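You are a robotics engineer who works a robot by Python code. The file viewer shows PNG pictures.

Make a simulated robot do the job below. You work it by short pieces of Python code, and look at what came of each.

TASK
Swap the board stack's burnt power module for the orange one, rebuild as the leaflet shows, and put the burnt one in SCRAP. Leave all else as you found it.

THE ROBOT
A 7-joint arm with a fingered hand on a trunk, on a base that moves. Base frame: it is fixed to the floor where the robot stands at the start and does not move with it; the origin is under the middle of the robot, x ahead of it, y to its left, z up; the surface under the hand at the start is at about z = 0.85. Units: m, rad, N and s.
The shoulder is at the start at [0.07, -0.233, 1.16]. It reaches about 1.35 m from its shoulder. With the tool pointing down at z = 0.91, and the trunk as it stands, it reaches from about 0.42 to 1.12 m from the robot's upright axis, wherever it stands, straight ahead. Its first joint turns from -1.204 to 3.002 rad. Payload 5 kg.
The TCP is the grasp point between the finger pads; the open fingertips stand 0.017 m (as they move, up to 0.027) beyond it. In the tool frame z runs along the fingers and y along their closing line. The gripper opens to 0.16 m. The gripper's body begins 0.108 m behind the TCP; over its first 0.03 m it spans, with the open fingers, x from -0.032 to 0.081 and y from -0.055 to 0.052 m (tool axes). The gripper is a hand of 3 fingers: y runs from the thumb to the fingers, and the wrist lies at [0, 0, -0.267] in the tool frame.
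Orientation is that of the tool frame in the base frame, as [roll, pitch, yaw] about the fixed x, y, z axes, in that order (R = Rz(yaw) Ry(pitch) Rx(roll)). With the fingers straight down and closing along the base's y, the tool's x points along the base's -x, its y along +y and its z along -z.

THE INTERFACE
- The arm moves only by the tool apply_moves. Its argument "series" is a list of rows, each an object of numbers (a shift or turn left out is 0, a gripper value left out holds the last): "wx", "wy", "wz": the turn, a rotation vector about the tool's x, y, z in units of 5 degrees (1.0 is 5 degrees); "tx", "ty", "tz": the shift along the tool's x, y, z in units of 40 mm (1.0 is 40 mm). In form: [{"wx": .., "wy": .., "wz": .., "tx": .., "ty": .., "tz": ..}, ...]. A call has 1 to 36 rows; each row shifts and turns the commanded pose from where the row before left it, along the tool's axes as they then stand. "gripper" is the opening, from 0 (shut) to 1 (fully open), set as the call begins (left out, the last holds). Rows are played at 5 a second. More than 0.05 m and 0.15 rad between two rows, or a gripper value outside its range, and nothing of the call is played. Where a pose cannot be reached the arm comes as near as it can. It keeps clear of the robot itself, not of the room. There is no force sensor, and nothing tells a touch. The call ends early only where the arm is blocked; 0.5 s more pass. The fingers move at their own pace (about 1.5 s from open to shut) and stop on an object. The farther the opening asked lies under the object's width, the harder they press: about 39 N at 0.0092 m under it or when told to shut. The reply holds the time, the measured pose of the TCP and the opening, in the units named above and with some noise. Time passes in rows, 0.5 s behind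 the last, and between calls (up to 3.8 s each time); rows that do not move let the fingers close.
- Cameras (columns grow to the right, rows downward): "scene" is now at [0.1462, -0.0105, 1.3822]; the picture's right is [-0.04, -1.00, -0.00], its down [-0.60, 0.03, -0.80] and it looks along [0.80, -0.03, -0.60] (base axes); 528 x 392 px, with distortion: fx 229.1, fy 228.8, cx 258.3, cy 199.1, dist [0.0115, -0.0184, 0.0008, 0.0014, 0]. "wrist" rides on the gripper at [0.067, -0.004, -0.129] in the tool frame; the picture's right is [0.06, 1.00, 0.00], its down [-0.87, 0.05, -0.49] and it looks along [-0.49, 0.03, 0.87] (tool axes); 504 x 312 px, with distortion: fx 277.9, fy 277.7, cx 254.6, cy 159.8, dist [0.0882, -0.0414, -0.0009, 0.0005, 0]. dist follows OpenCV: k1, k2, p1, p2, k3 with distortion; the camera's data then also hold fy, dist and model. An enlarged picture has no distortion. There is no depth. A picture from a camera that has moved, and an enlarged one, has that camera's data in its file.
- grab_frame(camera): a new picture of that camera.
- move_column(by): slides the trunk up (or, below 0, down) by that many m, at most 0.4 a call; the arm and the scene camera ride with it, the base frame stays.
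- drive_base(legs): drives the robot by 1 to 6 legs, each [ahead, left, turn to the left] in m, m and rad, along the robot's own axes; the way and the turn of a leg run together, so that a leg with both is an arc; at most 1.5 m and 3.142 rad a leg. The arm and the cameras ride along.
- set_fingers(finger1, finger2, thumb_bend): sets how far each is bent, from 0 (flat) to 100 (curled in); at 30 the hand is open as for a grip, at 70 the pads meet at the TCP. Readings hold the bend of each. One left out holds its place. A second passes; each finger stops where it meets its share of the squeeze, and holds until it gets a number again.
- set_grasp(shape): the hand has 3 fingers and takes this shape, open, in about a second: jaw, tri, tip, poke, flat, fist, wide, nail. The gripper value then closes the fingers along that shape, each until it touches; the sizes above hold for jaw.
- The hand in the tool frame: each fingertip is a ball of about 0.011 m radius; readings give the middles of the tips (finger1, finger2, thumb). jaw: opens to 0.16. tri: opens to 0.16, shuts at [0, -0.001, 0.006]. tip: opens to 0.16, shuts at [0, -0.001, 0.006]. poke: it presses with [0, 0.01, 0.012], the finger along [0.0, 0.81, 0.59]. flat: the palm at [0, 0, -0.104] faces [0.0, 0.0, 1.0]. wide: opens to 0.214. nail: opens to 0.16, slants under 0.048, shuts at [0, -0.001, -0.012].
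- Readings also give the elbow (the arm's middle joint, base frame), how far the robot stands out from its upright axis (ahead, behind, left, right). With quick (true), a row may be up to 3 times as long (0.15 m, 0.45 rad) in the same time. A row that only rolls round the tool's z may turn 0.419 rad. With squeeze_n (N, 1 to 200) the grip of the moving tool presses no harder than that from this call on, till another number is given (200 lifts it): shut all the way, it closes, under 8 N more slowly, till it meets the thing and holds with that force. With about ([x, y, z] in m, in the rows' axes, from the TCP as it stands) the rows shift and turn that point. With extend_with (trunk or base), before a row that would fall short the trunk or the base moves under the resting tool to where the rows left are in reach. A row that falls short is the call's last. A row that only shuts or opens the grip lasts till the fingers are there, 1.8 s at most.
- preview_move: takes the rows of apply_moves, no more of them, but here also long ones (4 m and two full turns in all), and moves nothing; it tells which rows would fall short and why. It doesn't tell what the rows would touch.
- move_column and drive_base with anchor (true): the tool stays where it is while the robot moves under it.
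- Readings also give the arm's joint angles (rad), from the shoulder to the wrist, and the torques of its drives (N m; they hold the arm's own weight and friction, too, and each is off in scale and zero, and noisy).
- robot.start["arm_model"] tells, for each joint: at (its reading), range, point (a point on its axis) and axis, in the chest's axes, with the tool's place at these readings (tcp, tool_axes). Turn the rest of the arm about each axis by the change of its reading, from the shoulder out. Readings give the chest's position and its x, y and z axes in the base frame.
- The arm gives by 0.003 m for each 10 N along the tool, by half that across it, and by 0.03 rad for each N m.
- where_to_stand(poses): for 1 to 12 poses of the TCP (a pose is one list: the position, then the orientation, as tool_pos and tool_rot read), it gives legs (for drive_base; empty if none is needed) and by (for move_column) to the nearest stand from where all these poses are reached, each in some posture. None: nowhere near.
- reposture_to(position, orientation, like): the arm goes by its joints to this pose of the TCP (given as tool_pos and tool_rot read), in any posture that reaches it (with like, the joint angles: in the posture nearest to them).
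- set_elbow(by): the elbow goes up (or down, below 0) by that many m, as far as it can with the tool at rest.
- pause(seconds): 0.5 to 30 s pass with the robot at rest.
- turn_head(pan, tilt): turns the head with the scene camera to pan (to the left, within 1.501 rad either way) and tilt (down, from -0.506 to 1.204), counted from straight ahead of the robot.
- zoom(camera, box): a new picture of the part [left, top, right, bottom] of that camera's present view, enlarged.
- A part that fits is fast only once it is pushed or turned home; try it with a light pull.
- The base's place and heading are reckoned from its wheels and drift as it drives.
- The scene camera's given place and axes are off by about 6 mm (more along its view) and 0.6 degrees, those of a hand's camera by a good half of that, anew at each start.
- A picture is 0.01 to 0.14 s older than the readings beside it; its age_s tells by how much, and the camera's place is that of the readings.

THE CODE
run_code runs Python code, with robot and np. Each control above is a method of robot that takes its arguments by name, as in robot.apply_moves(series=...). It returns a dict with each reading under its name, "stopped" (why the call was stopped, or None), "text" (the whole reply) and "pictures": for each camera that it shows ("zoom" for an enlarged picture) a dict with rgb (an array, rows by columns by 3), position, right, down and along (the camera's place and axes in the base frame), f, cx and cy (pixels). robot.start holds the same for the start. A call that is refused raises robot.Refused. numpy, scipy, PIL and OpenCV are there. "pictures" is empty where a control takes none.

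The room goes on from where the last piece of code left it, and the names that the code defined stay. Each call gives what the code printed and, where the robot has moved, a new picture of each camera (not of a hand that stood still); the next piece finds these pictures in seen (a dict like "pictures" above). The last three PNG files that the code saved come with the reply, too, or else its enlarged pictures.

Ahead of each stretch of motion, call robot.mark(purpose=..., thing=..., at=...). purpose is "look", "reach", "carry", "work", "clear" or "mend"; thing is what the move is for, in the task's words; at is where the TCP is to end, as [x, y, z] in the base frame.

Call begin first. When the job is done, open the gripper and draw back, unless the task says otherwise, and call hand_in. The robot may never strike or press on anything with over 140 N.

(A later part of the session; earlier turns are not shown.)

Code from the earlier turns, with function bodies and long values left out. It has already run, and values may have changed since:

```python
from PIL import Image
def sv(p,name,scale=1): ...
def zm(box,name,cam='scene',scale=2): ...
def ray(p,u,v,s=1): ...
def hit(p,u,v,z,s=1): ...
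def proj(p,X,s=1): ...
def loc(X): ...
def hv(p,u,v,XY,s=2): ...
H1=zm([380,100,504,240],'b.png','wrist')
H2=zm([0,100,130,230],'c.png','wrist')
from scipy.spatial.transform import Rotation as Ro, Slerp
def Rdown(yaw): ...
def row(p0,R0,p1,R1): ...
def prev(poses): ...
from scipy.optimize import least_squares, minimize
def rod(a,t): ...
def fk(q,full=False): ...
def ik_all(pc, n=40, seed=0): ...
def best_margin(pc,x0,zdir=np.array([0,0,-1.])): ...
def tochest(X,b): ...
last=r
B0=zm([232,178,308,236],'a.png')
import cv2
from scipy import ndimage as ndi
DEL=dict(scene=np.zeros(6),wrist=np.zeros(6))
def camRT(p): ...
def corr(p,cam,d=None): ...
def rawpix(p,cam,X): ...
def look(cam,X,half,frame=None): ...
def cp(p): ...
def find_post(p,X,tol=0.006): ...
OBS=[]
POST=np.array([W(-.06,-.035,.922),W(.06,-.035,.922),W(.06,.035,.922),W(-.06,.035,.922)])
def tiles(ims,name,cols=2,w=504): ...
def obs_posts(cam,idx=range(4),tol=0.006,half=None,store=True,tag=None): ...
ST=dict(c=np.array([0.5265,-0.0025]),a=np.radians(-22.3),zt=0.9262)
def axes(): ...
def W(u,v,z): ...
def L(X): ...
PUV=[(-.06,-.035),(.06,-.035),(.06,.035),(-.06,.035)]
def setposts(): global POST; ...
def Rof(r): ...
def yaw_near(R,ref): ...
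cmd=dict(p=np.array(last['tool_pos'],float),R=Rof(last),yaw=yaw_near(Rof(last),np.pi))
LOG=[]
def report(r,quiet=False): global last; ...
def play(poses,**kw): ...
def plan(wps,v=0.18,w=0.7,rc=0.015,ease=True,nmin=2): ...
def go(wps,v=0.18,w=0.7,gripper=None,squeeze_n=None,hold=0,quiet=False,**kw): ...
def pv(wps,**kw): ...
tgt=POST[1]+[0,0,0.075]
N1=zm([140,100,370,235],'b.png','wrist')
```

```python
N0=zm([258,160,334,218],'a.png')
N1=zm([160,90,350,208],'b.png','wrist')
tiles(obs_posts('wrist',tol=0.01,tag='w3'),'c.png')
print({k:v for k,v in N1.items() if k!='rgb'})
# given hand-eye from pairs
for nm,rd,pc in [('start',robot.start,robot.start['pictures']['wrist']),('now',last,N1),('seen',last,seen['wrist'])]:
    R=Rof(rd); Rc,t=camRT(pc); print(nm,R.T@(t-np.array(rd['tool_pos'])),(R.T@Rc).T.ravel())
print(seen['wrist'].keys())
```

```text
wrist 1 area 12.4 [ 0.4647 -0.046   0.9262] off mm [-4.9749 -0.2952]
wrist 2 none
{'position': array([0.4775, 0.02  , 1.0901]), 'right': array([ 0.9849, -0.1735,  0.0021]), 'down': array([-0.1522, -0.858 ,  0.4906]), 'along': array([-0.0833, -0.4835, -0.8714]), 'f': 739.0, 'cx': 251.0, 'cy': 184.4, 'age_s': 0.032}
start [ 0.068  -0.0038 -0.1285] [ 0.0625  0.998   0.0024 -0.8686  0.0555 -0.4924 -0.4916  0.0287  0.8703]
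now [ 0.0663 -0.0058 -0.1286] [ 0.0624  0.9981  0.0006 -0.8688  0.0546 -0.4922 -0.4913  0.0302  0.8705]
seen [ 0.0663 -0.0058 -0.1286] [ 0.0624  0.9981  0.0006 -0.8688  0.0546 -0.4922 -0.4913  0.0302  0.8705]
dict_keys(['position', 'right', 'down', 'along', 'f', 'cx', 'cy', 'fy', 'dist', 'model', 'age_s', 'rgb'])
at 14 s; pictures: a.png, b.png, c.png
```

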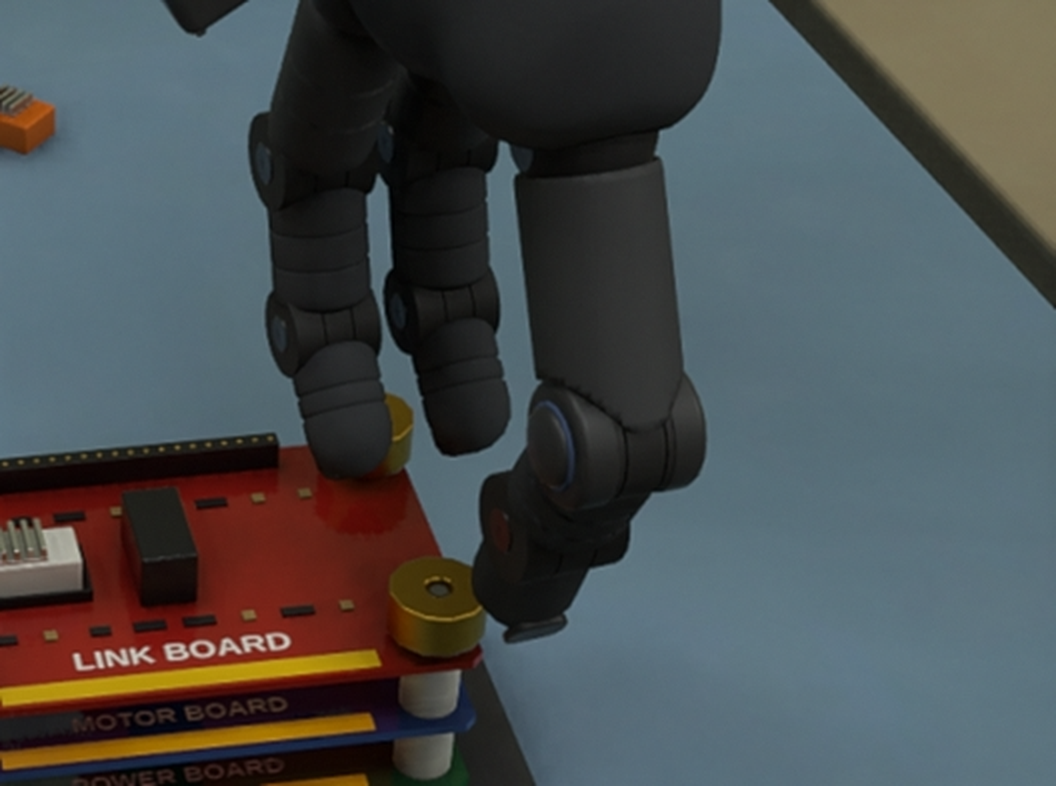

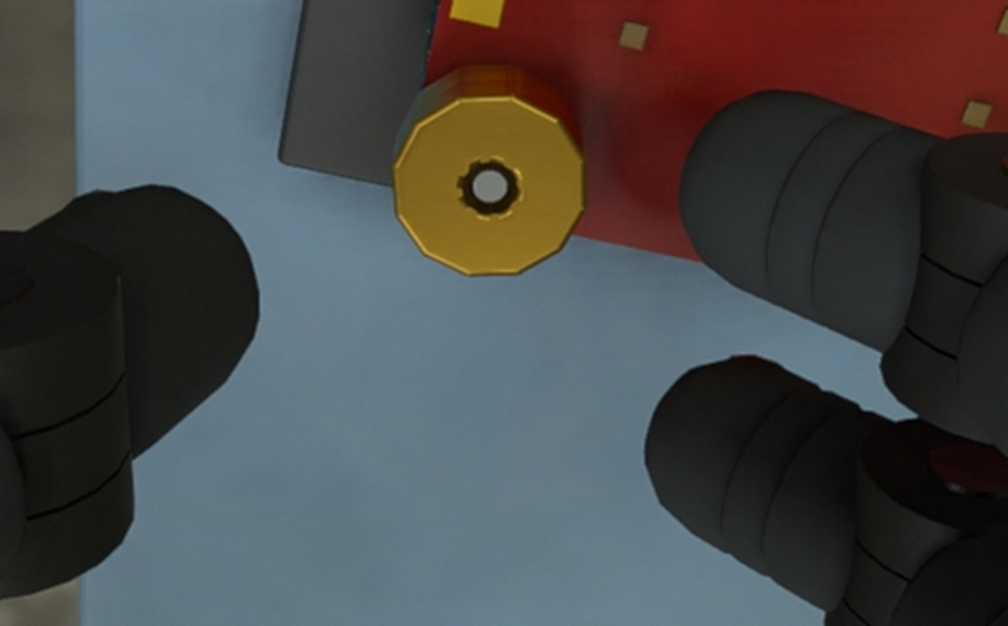

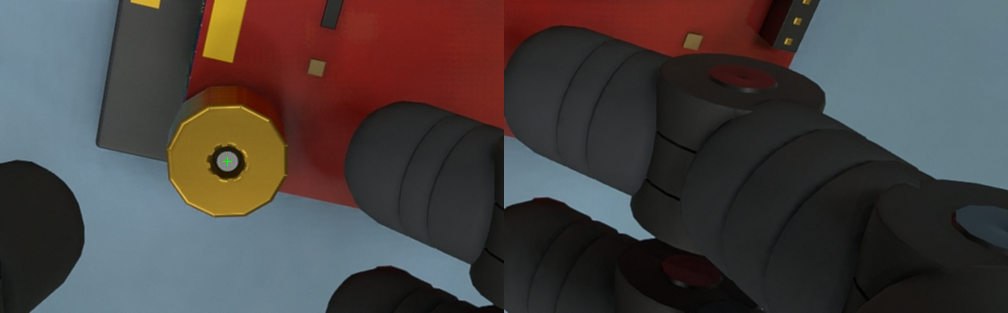

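```python
# nominal hand-eye (given)
Rtc=np.array([[0.0624,0.9981,0.0015],[-0.8687,0.055,-0.4923],[-0.4914,0.0295,0.8704]]).T; u_,s_,v_=np.linalg.svd(Rtc); Rtc=u_@v_
ttc=np.array([0.067,-0.0044,-0.1287])
def toolcam(p,d=None):
    """the picture's camera expressed in the tool frame (with correction)"""
    q=dict(p); q.update(position=ttc,right=Rtc[:,0],down=Rtc[:,1],along=Rtc[:,2]); return corr(q,'wrist',d)
def sphere_outline(q,c,r,n=60):
    d=np.array(c)-q['position']; D=np.linalg.norm(d); d/=D; a=np.cross(d,[1,0.1,0]); a/=np.linalg.norm(a); b=np.cross(d,a)
    rr=r*np.sqrt(1-(r/D)**2); cc=np.array(c)-d*r*r/D
    return [cc+rr*(np.cos(t)*a+np.sin(t)*b) for t in np.linspace(0,2*np.pi,n)]
def draw(p,q,curves,name=None,s=2,col=(0,255,0)):
    im=np.array(Image.fromarray(p['rgb']).resize((p['rgb'].shape[1]*s,p['rgb'].shape[0]*s),Image.LANCZOS))
    for c in curves:
        pts=np.array([proj(q,X,s) for X in c])
        if len(pts)==1: cv2.drawMarker(im,tuple(int(round(x)) for x in pts[0]),col,cv2.MARKER_CROSS,10,1)
        else: cv2.polylines(im,[np.round(pts*16).astype(np.int32)],False,col,1,cv2.LINE_AA,4)
    if name: Image.fromarray(im).save(name)
    return im
q=toolcam(N1)
draw(N1,q,[sphere_outline(q,c,r) for c,r in zip(last['fingertips'],(0.011,0.011,0.012))],'a.png')
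for l in LOG:
    p,R,P,A=fk(np.array(l['joint angles']),True); cR=np.array(l['chest axes']).T; c0=np.array(l['chest position'])
    print(l['t'],(c0+cR@p-l['tool_pos'])*1000,(c0+cR@P[3]-l['elbow'])*1000,l['chest position'],l['robot x, y, heading'])
def BA(show=True,tags=None,sig_pose=0.0005):
    ob=[o for o in OBS if o['cam']=='wrist' and (tags is None or o['tag'] in tags)]; tg=sorted({o['tag'] for o in ob})
    def f(x):
        d=x[:6]; c=x[6:8]; a=x[8]; zt=x[9]; U=np.array([np.sin(a),-np.cos(a)]); V=np.array([np.cos(a),np.sin(a)]); res=[]
        for o in ob:
            X=np.r_[c+U*PUV[o['i']][0]+V*PUV[o['i']][1],zt]; k=tg.index(o['tag']); q=corr(o['p'],'wrist',d); q['position']=q['position']+x[10+3*k:13+3*k]
            z=(X-q['position'])@q['along']; res+=list((proj(q,X)-o['uv'])*z/q['f']/0.00015)
        return np.r_[res,d[:3]/0.003,d[3:]/0.006,x[10:]/sig_pose]
    s=least_squares(f,np.r_[DEL['wrist'],ST['c'],ST['a'],ST['zt'],np.zeros(3*len(tg))],x_scale=0.001)
    cov=np.linalg.inv(s.jac.T@s.jac)
    if show: print('del',s.x[:6]*1000,'+-',np.sqrt(np.diag(cov))[:6]*1000,'\nstack',s.x[6:10],np.sqrt(np.diag(cov))[6:10]*1000,'cost',s.cost); print({t:np.round(s.x[10+3*k:13+3*k]*1000,2) for k,t in enumerate(tg)})
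    return s.x
x=BA()
q=toolcam(N1,x[:6])
draw(N1,q,[sphere_outline(q,c,r) for c,r in zip(last['fingertips'],(0.011,0.011,0.012))],'b.png');
```

```text
8.1 [-2.5624  4.8041  6.0251] [0.0886 0.3502 1.3791] [-0.0827, 0.382, 1.1597] [-0.088, 0.3875, 0.071]
10.9 [-2.6776  5.6628  4.9504] [-2.2667 -2.2104  0.3589] [-0.0842, 0.3811, 1.16] [-0.088, 0.3875, 0.071]
11.8 [-3.0055  5.9862  4.9591] [-0.0351  0.1579  3.1904] [-0.0841, 0.381, 1.16] [-0.088, 0.3875, 0.071]
14.0 [-4.6643  4.6466  5.3504] [-0.3567  1.4183  1.3445] [-0.0841, 0.3809, 1.16] [-0.088, 0.3875, 0.071]
del [ 1.1999 -2.8038 -1.625   2.0767 -0.813   5.7295] +- [0.7963 1.6371 2.6456 3.0772 3.8307 4.5821] 
stack [ 0.5228 -0.0013 -0.4076  0.9262] [0.4774 0.4942 5.1728 3.0487] cost 3.2597920628047587
{'w1': array([ 0.06,  0.33, -0.13]), 'w2': array([-0.44, -0.47,  0.21]), 'w3': array([ 0.38,  0.14, -0.08])}
at 14 s; pictures: a.png, b.png
```

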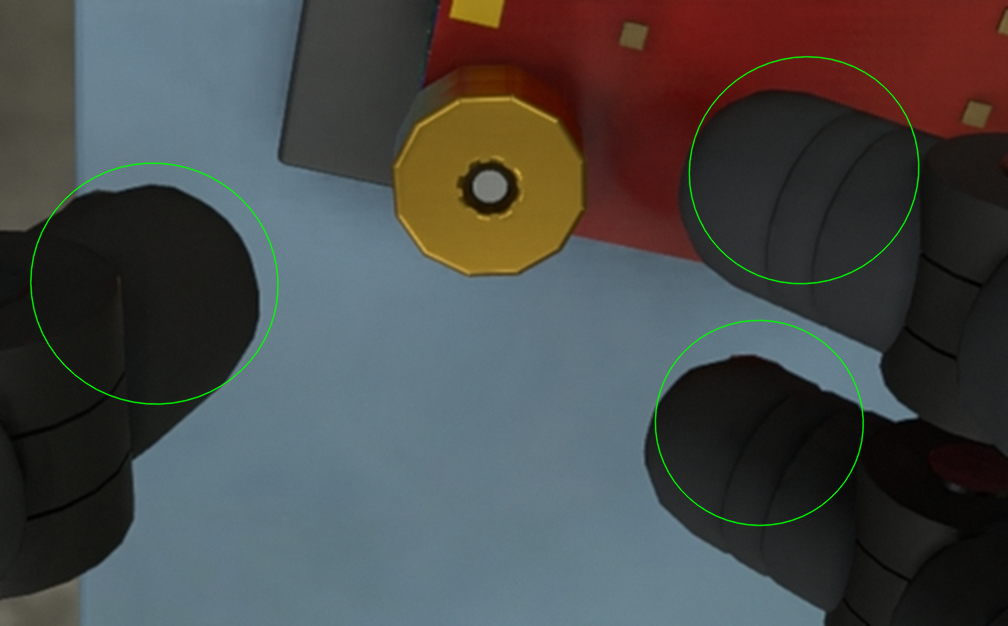

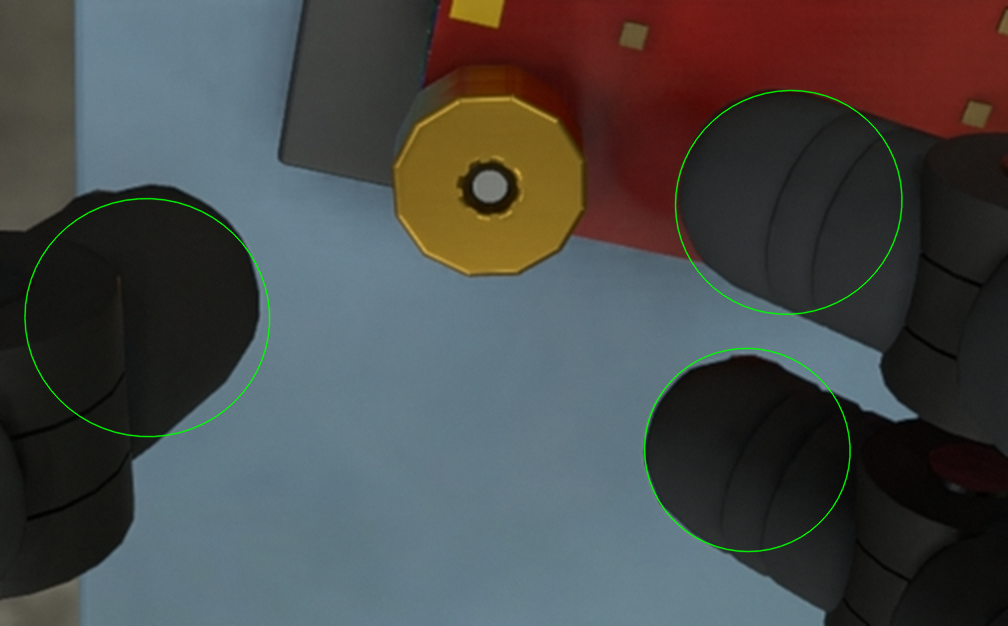

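```python
def edge_pts(p,q,c,r,angs,rng=14):
    g=p['rgb'].astype(float); out=[]; cc=proj(q,c); ol=np.array([proj(q,X) for X in sphere_outline(q,c,r,181)])
    an=np.degrees(np.arctan2(-(ol[:,1]-cc[1]),ol[:,0]-cc[0]))%360
    for pt,a in zip(ol,an):
        if not any(lo<=a<=hi for lo,hi in angs): continue
        n=(pt-cc)/np.linalg.norm(pt-cc); ts=np.arange(-rng,rng,0.25); xy=pt[None]+ts[:,None]*n
        pr=np.array([ndi.map_coordinates(g[...,k],[xy[:,1],xy[:,0]],order=1) for k in range(3)]).T
        d=np.linalg.norm(ndi.gaussian_filter1d(pr,3,axis=0,order=1),axis=1); out.append(xy[np.argmax(d)])
    return np.array(out)
d0=x[:6]; T0=robot.start['fingertips']
SIL=[]
for p,c,k,angs in [(H1,[0.0153,0.0905,0.0065],0,[(75,195)]),(H1,[-0.0151,0.0898,0.0065],0,[(85,190)]),(H2,T0[2],1,[(0,85),(345,360)]),(N1,last['fingertips'][0],0,[(90,230)]),(N1,last['fingertips'][1],0,[(90,220)])]:
    q=toolcam(p,d0); e=edge_pts(p,q,c,(0.011,0.012)[k],angs); SIL.append(({a:b for a,b in p.items() if a!='rgb'},np.array(c),k,e))
def silres(d,rr):
    res=[]
    for p,c,k,e in SIL:
        q=toolcam(p,d); rs=[]
        for uv in e[::3]:
            o,dd=ray(q,*uv); rs.append(np.linalg.norm(np.cross(c-o,dd))-rr[k])
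        res+=list(np.array(rs)/0.0003/np.sqrt(len(rs)/3))
    return np.array(res)
s=least_squares(lambda y:np.r_[silres(y[:6],y[6:]),y[:3]/0.003,y[3:6]/0.006,(y[6:]-[0.011,0.012])/0.0004],np.r_[d0,0.011,0.012],x_scale=0.001)
print(s.x*1000,np.sqrt(np.diag(np.linalg.inv(s.jac.T@s.jac)))*1000,s.cost)
def BA(show=True,tags=None,sig_pose=0.0007):
    ob=[o for o in OBS if o['cam']=='wrist' and (tags is None or o['tag'] in tags)]; tg=sorted({o['tag'] for o in ob})
    def f(x):
        d=x[:6]; c=x[6:8]; a=x[8]; zt=x[9]; U=np.array([np.sin(a),-np.cos(a)]); V=np.array([np.cos(a),np.sin(a)]); res=[]
        for o in ob:
            X=np.r_[c+U*PUV[o['i']][0]+V*PUV[o['i']][1],zt]; k=tg.index(o['tag']); q=corr(o['p'],'wrist',d+np.r_[0,0,0,x[15+6*k:18+6*k]]); q['position']=q['position']+x[12+6*k:15+6*k]
            z=(X-q['position'])@q['along']; res+=list((proj(q,X)-o['uv'])*z/q['f']/0.00012)
        return np.r_[res,d[:3]/0.003,d[3:]/0.006,x[12:]/np.tile([sig_pose]*3+[0.001]*3,len(tg)),silres(d,x[10:12]),(x[10:12]-[0.011,0.012])/0.0004]
    s=least_squares(f,np.r_[DEL['wrist'],ST['c'],ST['a'],ST['zt'],0.011,0.012,np.zeros(6*len(tg))],x_scale=0.001)
    cov=np.linalg.inv(s.jac.T@s.jac)
    if show: print('del',s.x[:6]*1000,'+-',np.sqrt(np.diag(cov))[:6]*1000,'\nstack',s.x[6:12],np.sqrt(np.diag(cov))[6:10]*1000,'cost',s.cost); print({t:np.round(s.x[12+6*k:15+6*k]*1000,2) for k,t in enumerate(tg)})
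    return s.x
x=BA(); DEL['wrist']=x[:6]; ST.update(c=x[6:8],a=x[8],zt=x[9]); setposts(); print(POST)
ims=[]
for p,cs in [(H1,[(T0[0],.011),(T0[1],.011)]),(H2,[(T0[2],.012)]),(N1,list(zip(last['fingertips'],(.011,.011,.012))))]:
    q=toolcam(p); ims.append(draw(p,q,[sphere_outline(q,c,r) for c,r in cs]))
tiles(ims,'a.png')
# scene camera: fit to the posts
sp=[(288,398),(795,346),(723,174),(251,218)]
s=least_squares(lambda d:np.r_[np.concatenate([(proj(corr(B0,'scene',d),POST[i],2)-sp[i])/1.0 for i in range(4)]),d[:3]/0.006,d[3:]/0.01],np.zeros(6),x_scale=0.001); print(s.x*1000,s.fun[:8]); DEL['scene']=s.x
q=corr(N0,'scene'); R=Rof(last); tp=np.array(last['tool_pos'])
draw(N0,q,[sphere_outline(q,tp+R@np.array(c),r) for c,r in zip(last['fingertips'],(.011,.011,.012))]+[[POST[1]]],'b.png');
```

```text
[ 1.2382 -1.2471 -2.3348  8.2496  0.3344 -2.1787 10.5897 12.3059] [0.8289 0.8437 0.4821 5.3258 4.2977 2.3173 0.2488 0.3231] 14.006484109655089
del [ 1.2314 -1.9624 -2.2269  3.7713  0.7965 -0.9712] +- [0.5981 0.4445 0.4389 2.5666 2.9258 2.049 ] 
stack [ 0.5226 -0.0013 -0.4009  0.9269  0.0105  0.0125] [0.501  0.49   2.542  0.6542] cost 16.6240629529231
{'w1': array([ 0.15,  0.69, -0.26]), 'w2': array([-0.51, -0.72,  0.3 ]), 'w3': array([ 0.36,  0.04, -0.04])}
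[[ 0.5138  0.0676  0.9269]
 [ 0.467  -0.0429  0.9269]
 [ 0.5314 -0.0702  0.9269]
 [ 0.5783  0.0403  0.9269]]
[ 2.6906 -0.1175 -8.899   2.0719  6.3677  5.9567] [-0.0145 -0.2952  0.185   0.3983  0.1654 -0.2838 -0.3232  0.175 ]
at 14 s; pictures: a.png, b.png
```

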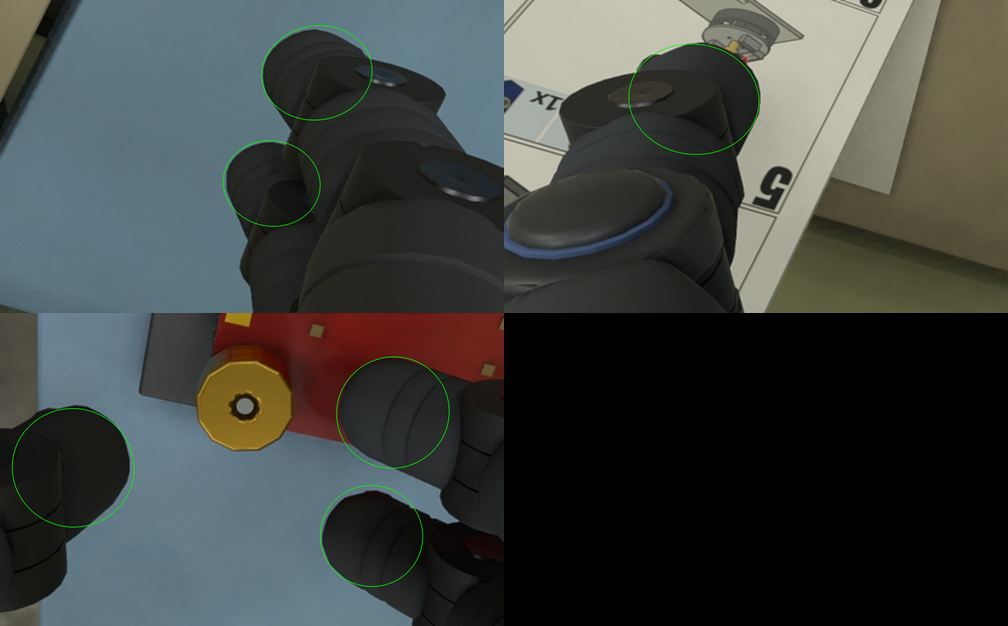

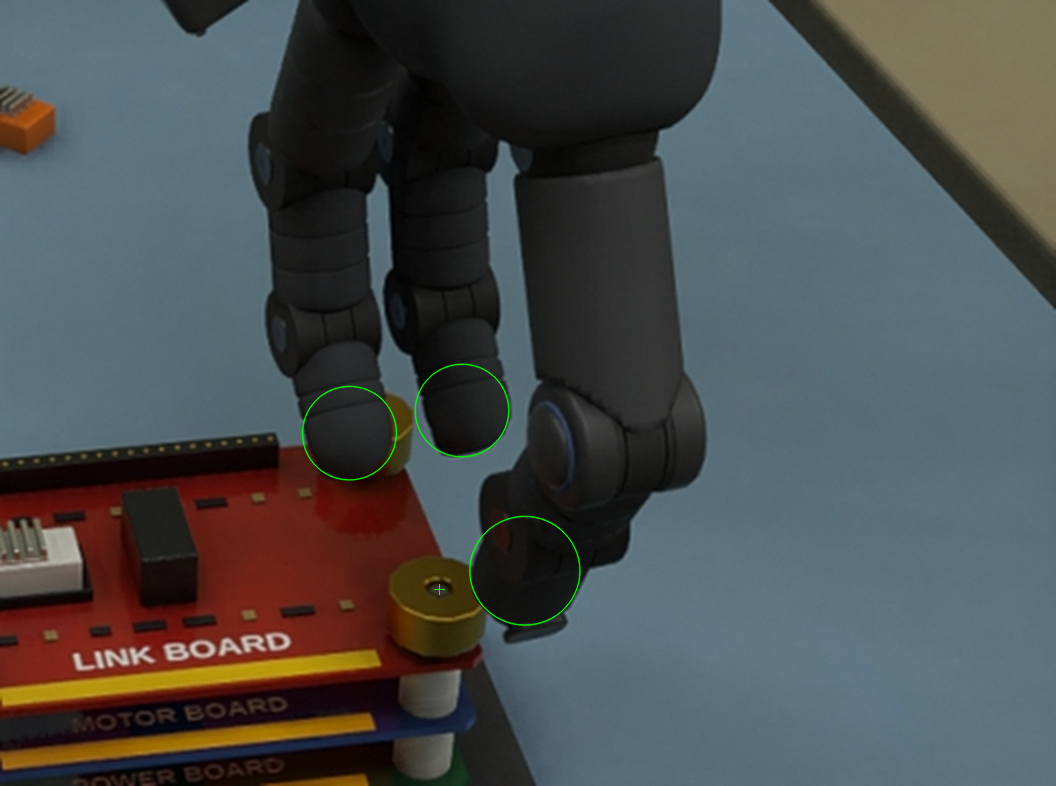

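```python
def toolpose(p):
    """tool pose implied by a wrist picture's (given) camera pose"""
    Rc,t=camRT(p); R=Rc@Rtc.T; return t-R@ttc,R
def post_in_tool(i,tol=0.005,show=None,tag=None,half=0.025):
    p=look('wrist',POST[i],half); b=find_post(p,POST[i],tol) if p is not None else None
    if show and p is not None: sv(p,show,2)
    if not b: print('post not found'); return None
    if tag: OBS.append(dict(cam='wrist',tag=tag,i=i,p={k:v for k,v in p.items() if k!='rgb'},uv=np.array(b[1:3])))
    tp,R=toolpose(p); X=hit(cp(p),b[1],b[2],POST[i][2]); d=X-tp
    print('post-tool (base) mm',d*1000,' tool axes',R.T@d*1000,' cam-implied tool - cmd',(tp-cmd['p'])*1000,' post seen - model',(X-POST[i])[:2]*1000)
    return d
d=post_in_tool(1)
tgt=cmd['p']+np.r_[d[:2],0]; tgt[2]=0.9325-0.001
print(tgt)
go([(tgt,1.33)],v=0.06)
d=post_in_tool(1,show='a.png',tag='w4')
N0=look('scene',POST[1],0.05); sv(N0,'b.png',2)
```

```text
post-tool (base) mm [  0.0171   3.0671 -34.3943]  tool axes [ 2.9111 -0.8209 34.3981]  cam-implied tool - cmd [-3.0762 -0.253   1.0712]  post seen - model [-0.4039 -0.062 ]
[ 0.4696 -0.0427  0.9315]
t 15.1 stop None pos [0.4673, -0.0417, 0.9329] err mm [-2.3  1.   1.4] mrad [2. 1. 4.] grip 0.0314 yaw 1.330
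   q [-0.3, 2.112, 0.29, 2.292, -1.178, 0.34, 2.831] tq [18.2, 33.25, 11.32, -6.25, -0.23, -0.1, -0.19]
   tips [[0.0142, 0.026, 0.0067], [-0.0147, 0.0267, 0.0055], [-0.0003, -0.0285, 0.0055]] [62.0, 62.0, 62.0]
post-tool (base) mm [-0.2784 -0.7876 -5.7332]  tool axes [-0.8469 -0.0788  5.731 ]  cam-implied tool - cmd [-1.0967  1.4025  1.1101]  post seen - model [1.2972 0.8058]
at 15 s; pictures: scene, wrist, a.png, b.png
```

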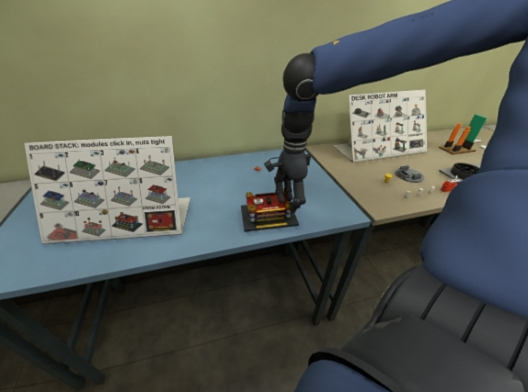

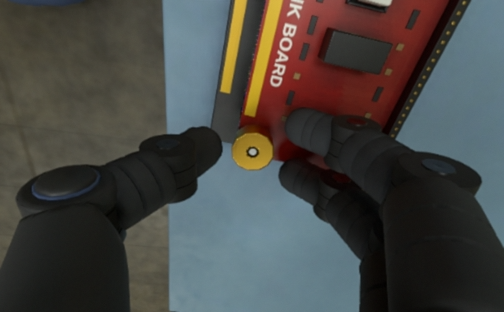

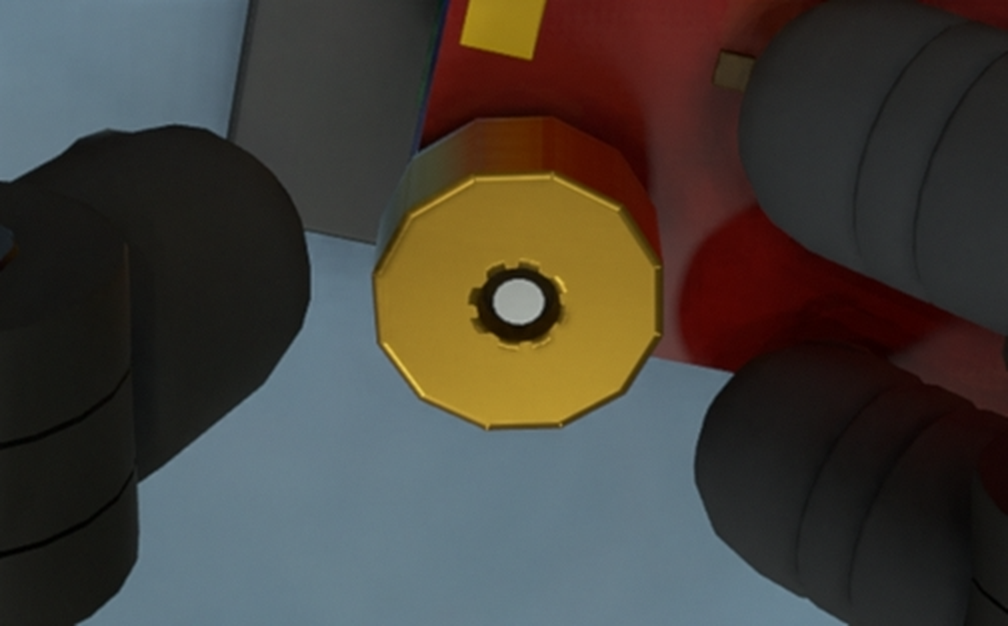

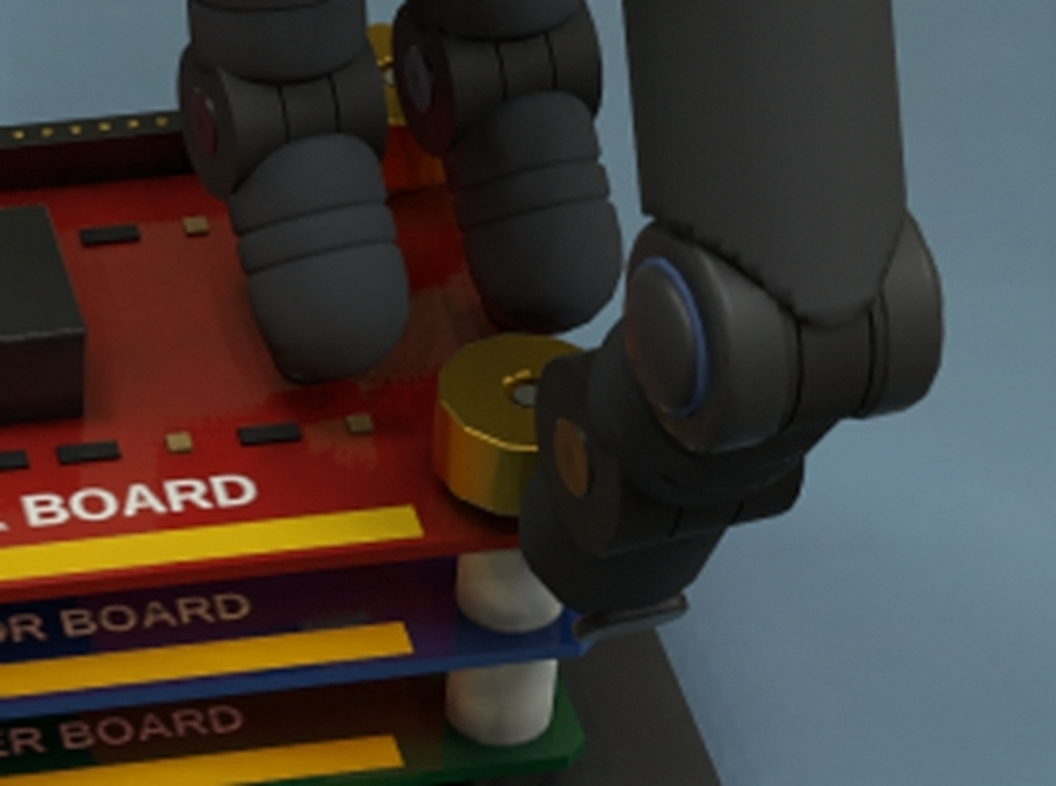

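```python
tgt=cmd['p']+np.r_[d[:2],-0.0012]
play([(tgt,1.33),(tgt,1.33),(tgt,1.33)],gripper=0.0,squeeze_n=25)
d=post_in_tool(1,show='a.png')
N0=look('scene',POST[1],0.05); sv(N0,'b.png',2)
```

```text
t 16.2 stop None pos [0.4686, -0.0428, 0.9311] err mm [-0.8  0.7  0.8] mrad [2. 1. 5.] grip 0.0143 yaw 1.330
   q [-0.302, 2.11, 0.286, 2.292, -1.176, 0.337, 2.827] tq [17.32, 32.99, 10.9, -5.69, 0.57, 0.35, -0.16]
   tips [[0.0153, 0.0135, 0.0069], [-0.0152, 0.0138, 0.0063], [0.0002, -0.0233, 0.0048]] [68.0, 68.0, 64.0]
post-tool (base) mm [-0.598  -0.1369 -5.5743]  tool axes [-0.293  -0.5482  5.5734]  cam-implied tool - cmd [-1.4065  0.6516  2.1512]  post seen - model [ 0.3894 -0.082 ]
at 16 s; pictures: scene, wrist, a.png, b.png
```

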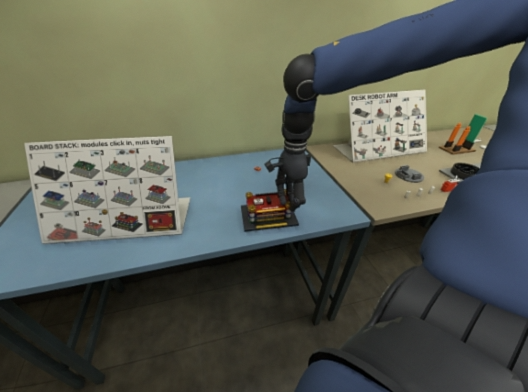

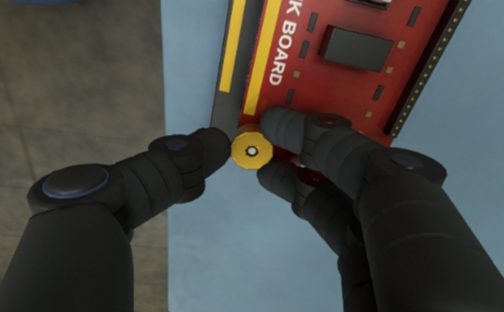

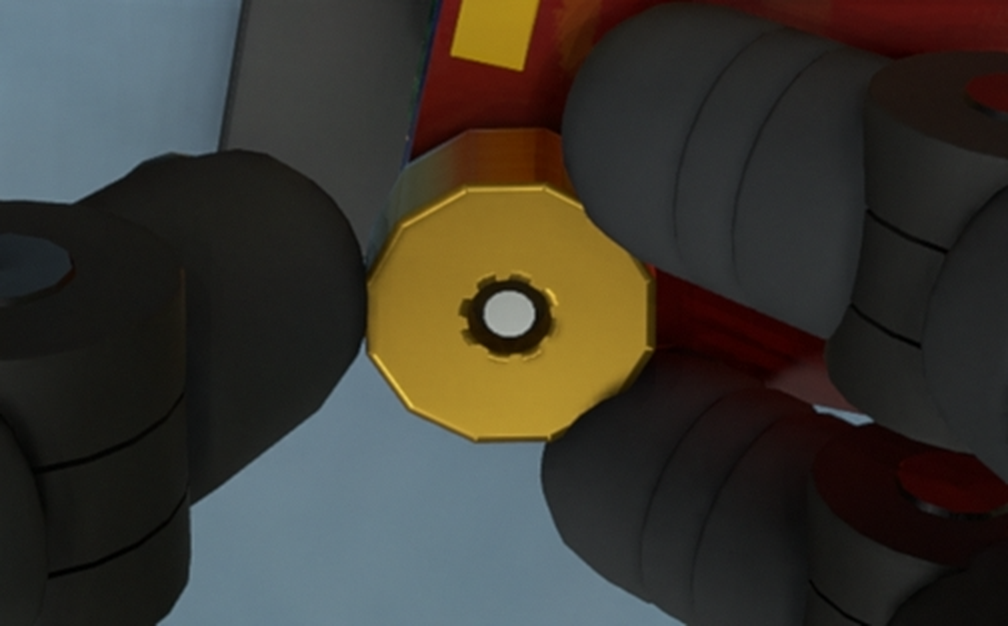

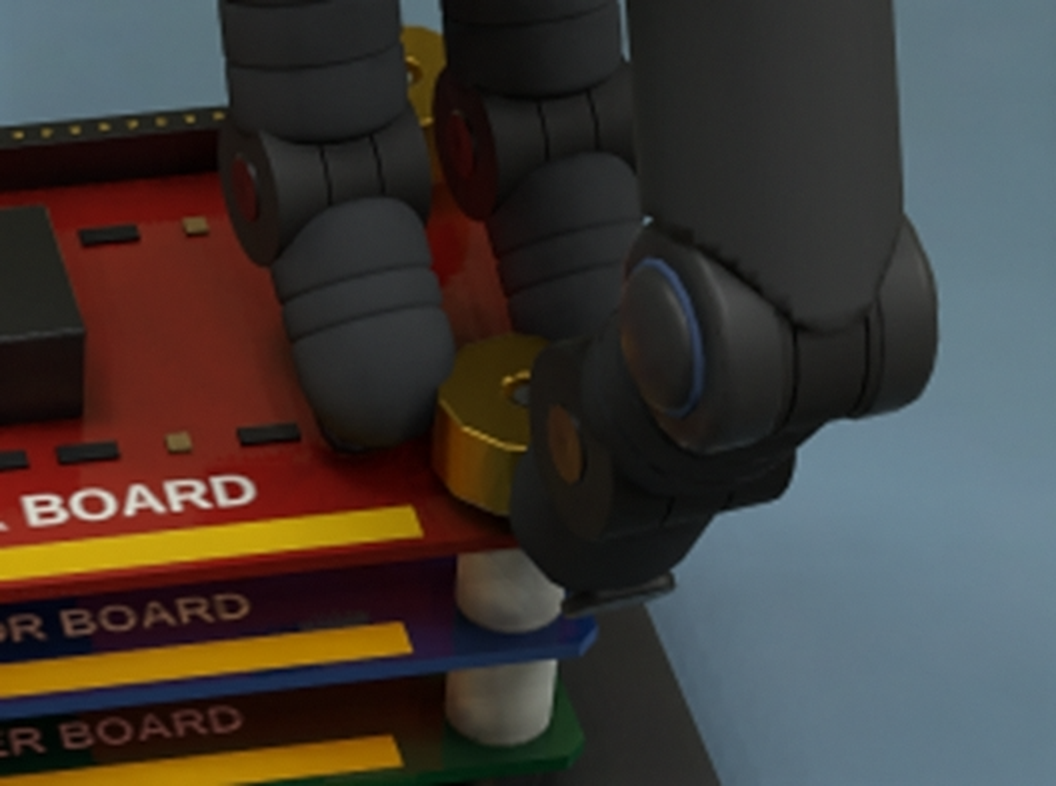

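```python
G0=look('wrist',POST[1],0.025); SC0=look('scene',W(0,0,0.89),0.1)
robot.mark(purpose='work',thing='front right nut',at=[float(x) for x in cmd['p']])
go([(cmd['p'],1.33+1.3)],w=1.2)
d=post_in_tool(1,show='a.png',tag='w5')
N0=look('scene',W(0,0,0.89),0.1); tiles([SC0['rgb'],N0['rgb']],'b.png',w=528)
N0=look('scene',POST[1],0.04); sv(N0,'c.png',2)
```

```text
t 18.1 stop None pos [0.4676, -0.043, 0.9312] err mm [-1.8  0.5  0.9] mrad [-1.  1.  8.] grip 0.0117 yaw 2.630
   q [-0.288, 2.142, 0.246, 2.295, -1.134, 0.337, 1.531] tq [19.02, 33.53, 11.7, -9.56, -0.32, -1.06, -0.25]
   tips [[0.0141, 0.0084, 0.0042], [-0.0155, 0.0101, 0.0047], [0.0003, -0.0211, 0.0041]] [71.0, 71.0, 65.0]
post-tool (base) mm [-0.036  -0.2857 -4.5252]  tool axes [-0.1127 -0.2698  4.5249]  cam-implied tool - cmd [-3.0672  0.8056  1.102 ]  post seen - model [-0.7093 -0.0768]
at 18 s; pictures: scene, wrist, a.png, b.png, c.png
```

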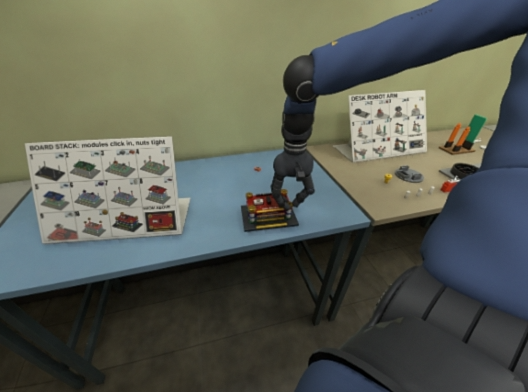

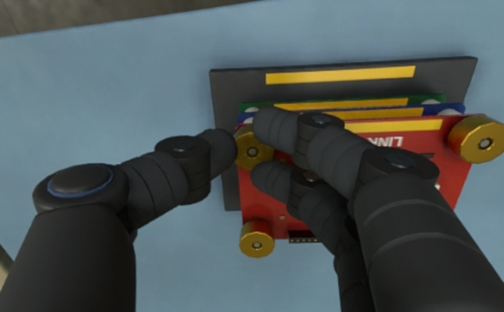

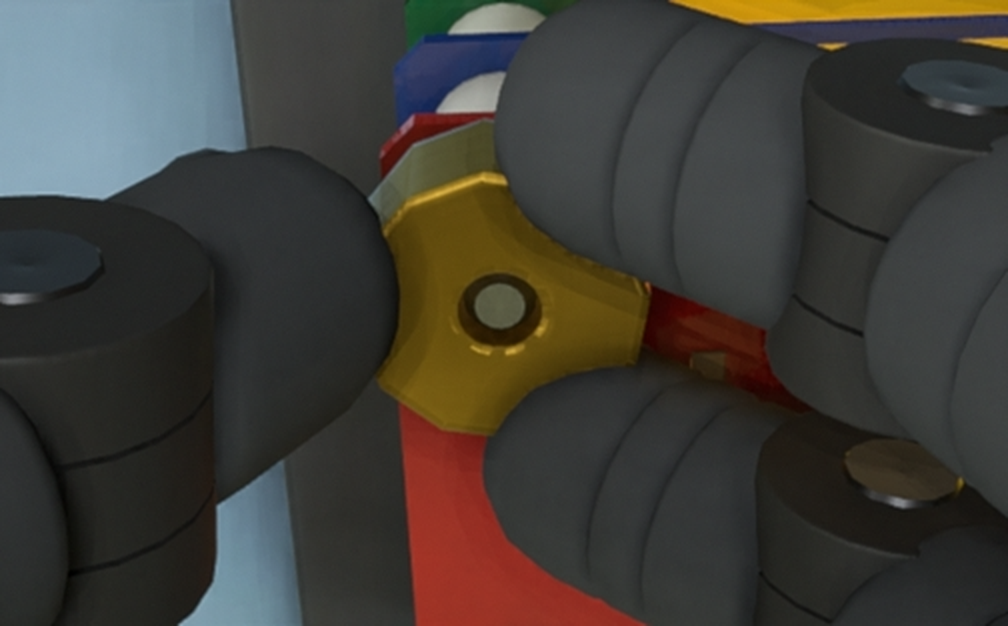

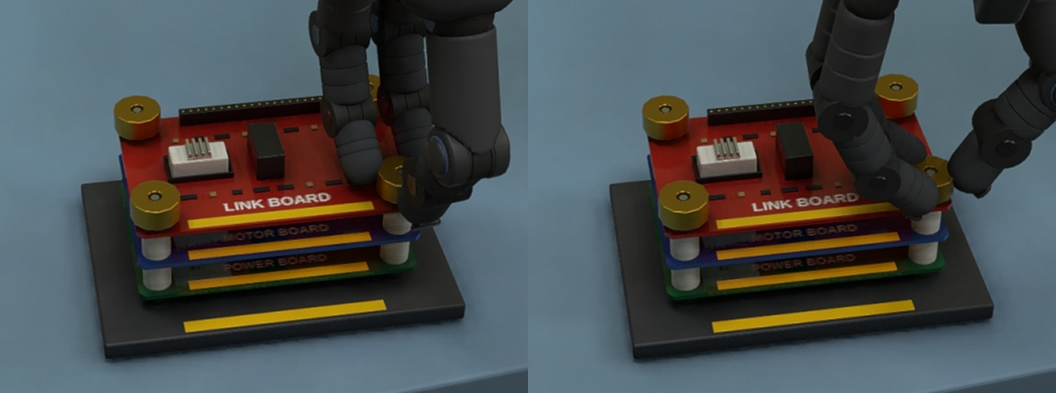

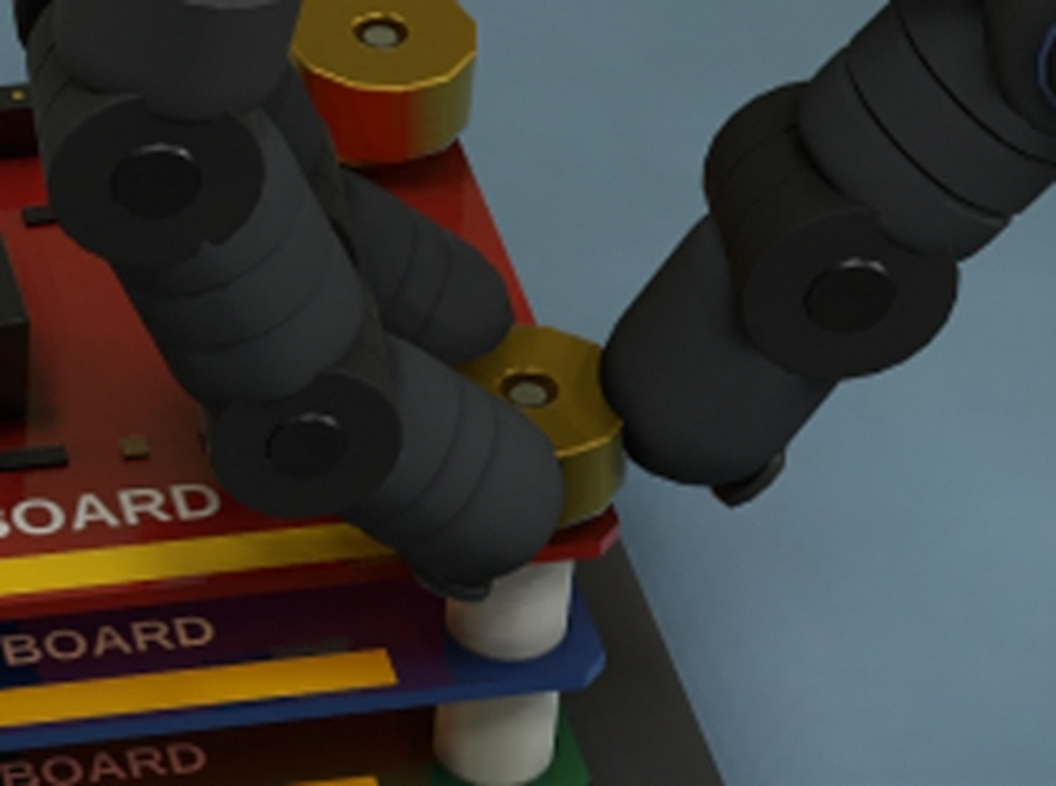

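```python
G1=look('wrist',POST[1],0.025)
def ang(p,uvs,c,z):
    q=cp(p); C0=hit(q,*c,z,2); out=[]
    for uv in uvs:
        X=hit(q,*uv,z,2)-C0; out.append((round(np.degrees(np.arctan2(X[1],X[0]))%30,1),round(np.linalg.norm(X)*1000,2)))
    return out
print(ang(G0,[(470,186),(545,186),(653,276),(654,346),(477,441),(551,441),(410,410),(368,352)],(510,313),0.9272))
print(ang(G1,[(490,173),(417,196),(649,288),(641,361),(445,431),(378,385)],(499,305),0.9272))
a=look('wrist',POST[1],0.012); sv(a,'a.png',2)
q=toolcam(G1); draw(G1,q,[sphere_outline(q,c,r) for c,r in zip(last['fingertips'],(.0105,.0105,.012))],'b.png');
```

```text
[(np.float64(5.6), np.float64(11.38)), (np.float64(6.2), np.float64(11.32)), (np.float64(6.4), np.float64(11.76)), (np.float64(5.8), np.float64(11.95)), (np.float64(7.0), np.float64(12.23)), (np.float64(5.9), np.float64(12.36)), (np.float64(7.5), np.float64(12.16)), (np.float64(7.4), np.float64(12.0))]
[(np.float64(8.1), np.float64(11.39)), (np.float64(8.4), np.float64(11.35)), (np.float64(12.2), np.float64(11.96)), (np.float64(10.9), np.float64(12.52)), (np.float64(13.8), np.float64(12.54)), (np.float64(11.5), np.float64(12.29))]
at 18 s; pictures: a.png, b.png
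```

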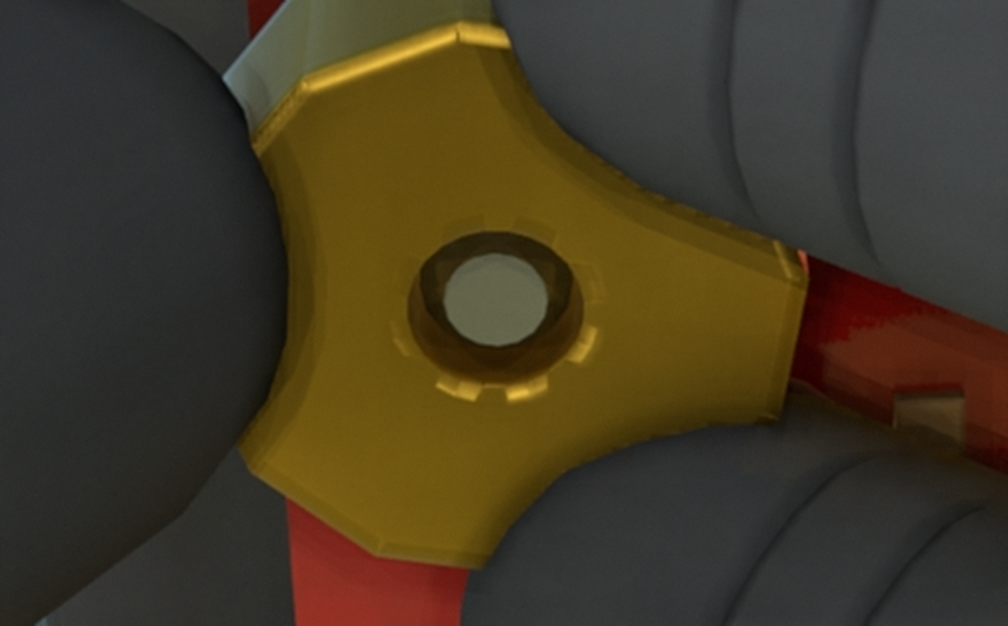

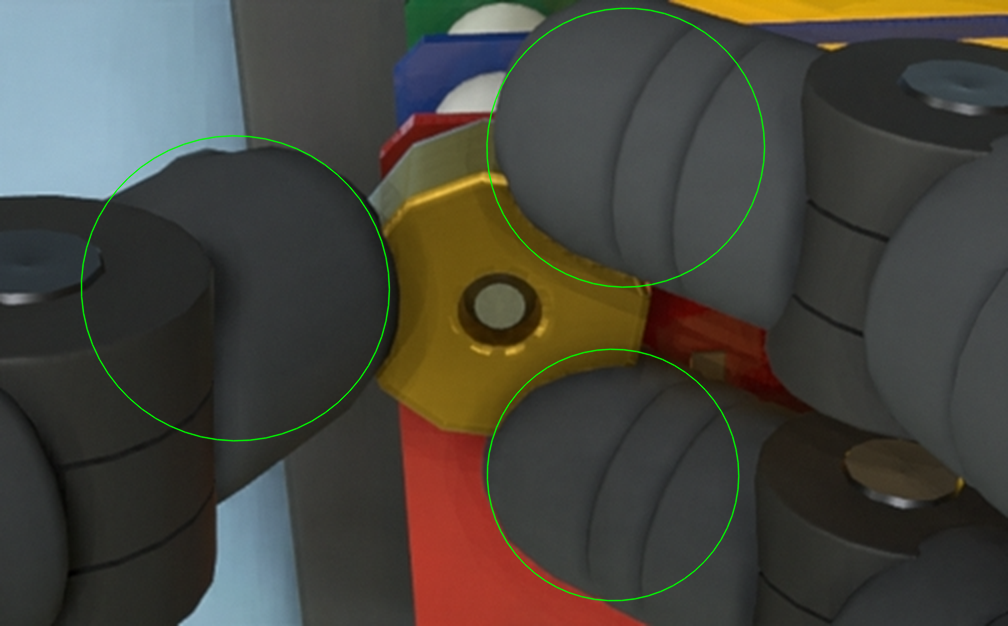

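```python
go([(cmd['p']+[0,0,0.0020],cmd['yaw']+4.35)],w=1.9,gripper=0.0,squeeze_n=10)
d=post_in_tool(1,show='a.png',tag='w6',half=0.018)
N0=look('scene',POST[1],0.04); sv(N0,'c.png',2)
```

```text
t 21.2 stop None pos [0.468, -0.0436, 0.9334] err mm [-1.4 -0.1  1.1] mrad [6. 3. 2.] grip 0.0117 yaw 6.980
   q [-0.236, 2.288, 0.082, 2.299, -0.934, 0.37, -2.798] tq [18.73, 32.18, 9.62, -6.77, -0.35, 0.68, -0.2]
   tips [[0.0155, 0.0101, 0.0059], [-0.0145, 0.0099, 0.0062], [0.0006, -0.0204, 0.0039]] [70.0, 70.0, 65.0]
post-tool (base) mm [ 0.219   0.2924 -5.5608]  tool axes [ 0.3431 -0.0722  5.5617]  cam-implied tool - cmd [-1.6616  0.264   0.1376]  post seen - model [ 0.9514 -0.0403]
at 21 s; pictures: scene, wrist, a.png, c.png
```

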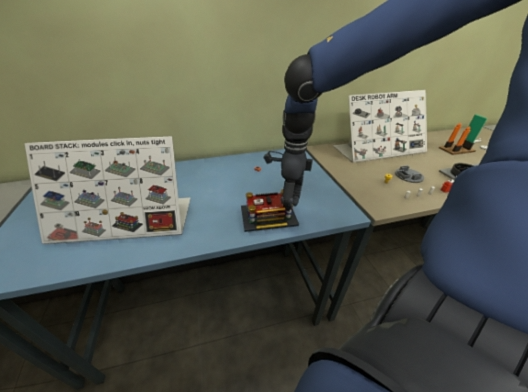

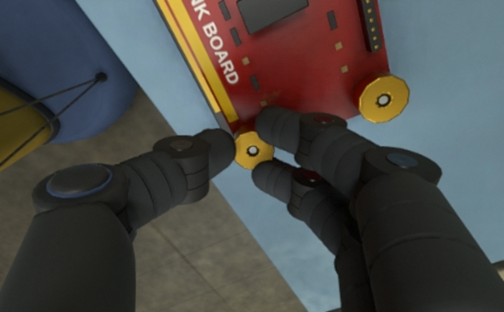

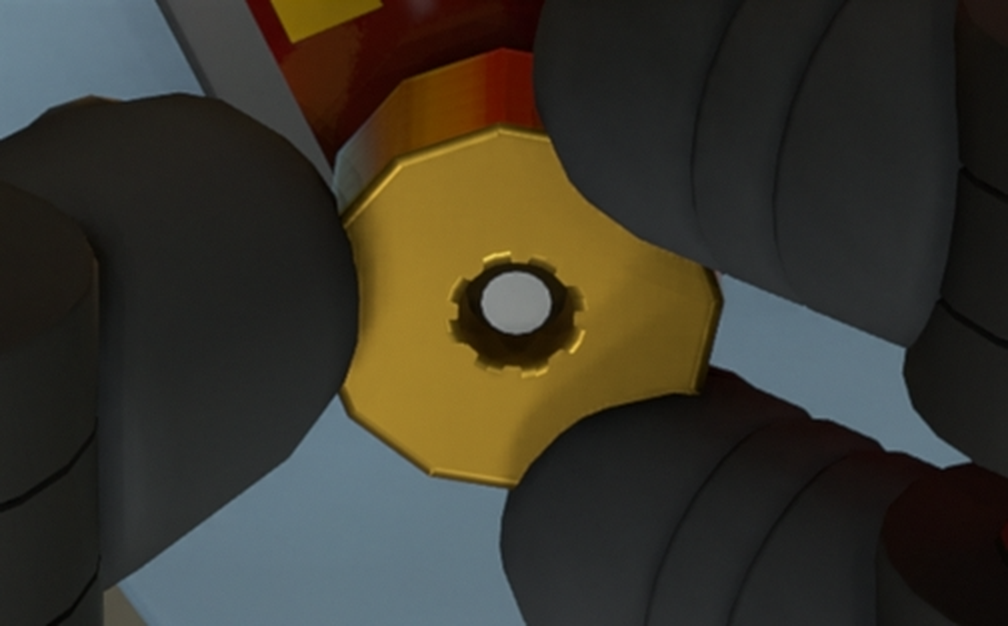

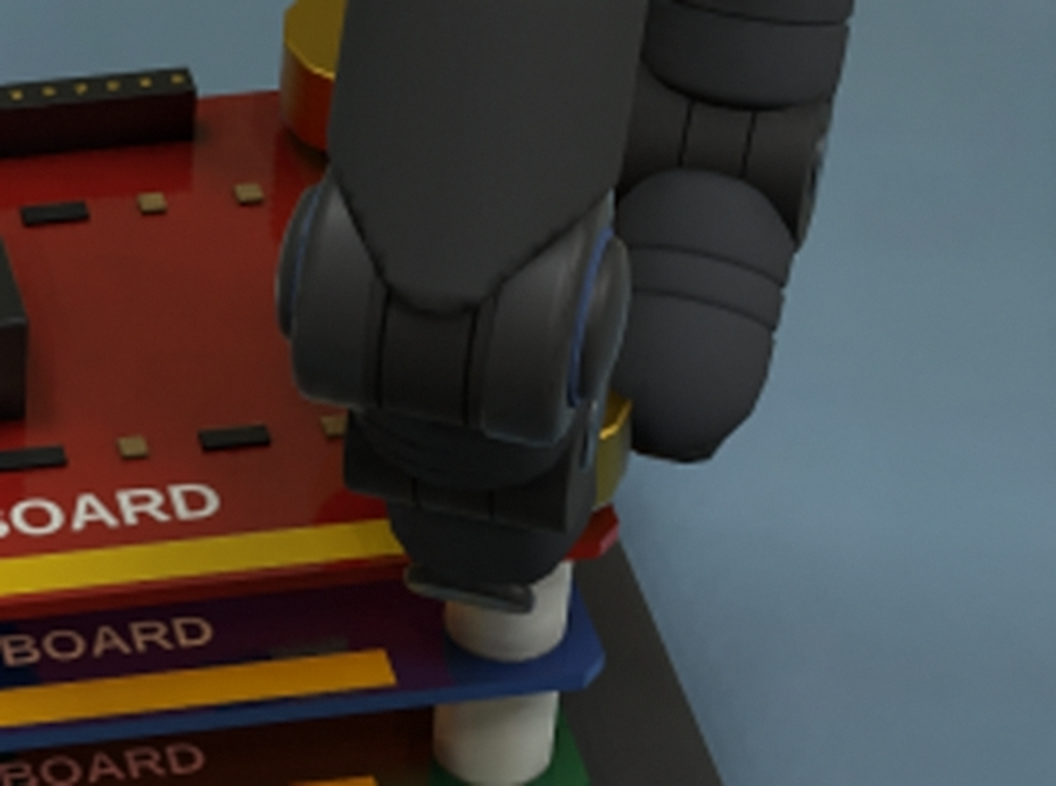

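```python
def gogrip(wps,gripper,pre=1,post=0,**kw):
    sq=kw.pop('squeeze_n',None); quiet=kw.pop('quiet',False); w=kw.get('w',0.7)
    ps=[(cmd['p'].copy(),cmd['yaw'],cmd['R'])]*pre+(plan(wps,**kw) if wps else []); ps+=[ps[-1]]*post
    return play(ps,gripper=gripper,squeeze_n=sq,quick=True if w>0.74 else None,quiet=quiet)
p1=cmd['p'].copy()
gogrip([(p1+[0,0,-0.0012],1.33)],gripper=0.030/0.16,w=2.05)
d=post_in_tool(1,show='a.png',tag='w7',half=0.018)
N0=look('scene',POST[1],0.04); sv(N0,'c.png',2)
```

```text
t 26.1 stop None pos [0.4684, -0.0433, 0.9329] err mm [-1.   0.2  1.8] mrad [2. 1. 0.] grip 0.0306 yaw 1.330
   q [-0.305, 2.103, 0.297, 2.29, -1.185, 0.335, 2.829] tq [18.14, 34.07, 11.32, -6.2, -0.26, -0.02, -0.22]
   tips [[0.0143, 0.0262, 0.006], [-0.0146, 0.0248, 0.0064], [0.0, -0.0267, 0.0056]] [63.0, 63.0, 62.0]
post-tool (base) mm [-0.6009 -0.2035 -5.7717]  tool axes [-0.344  -0.5368  5.7713]  cam-implied tool - cmd [-1.5605  0.6095  1.5485]  post seen - model [ 0.2325 -0.1907]
at 26 s; pictures: scene, wrist, a.png, c.png
```

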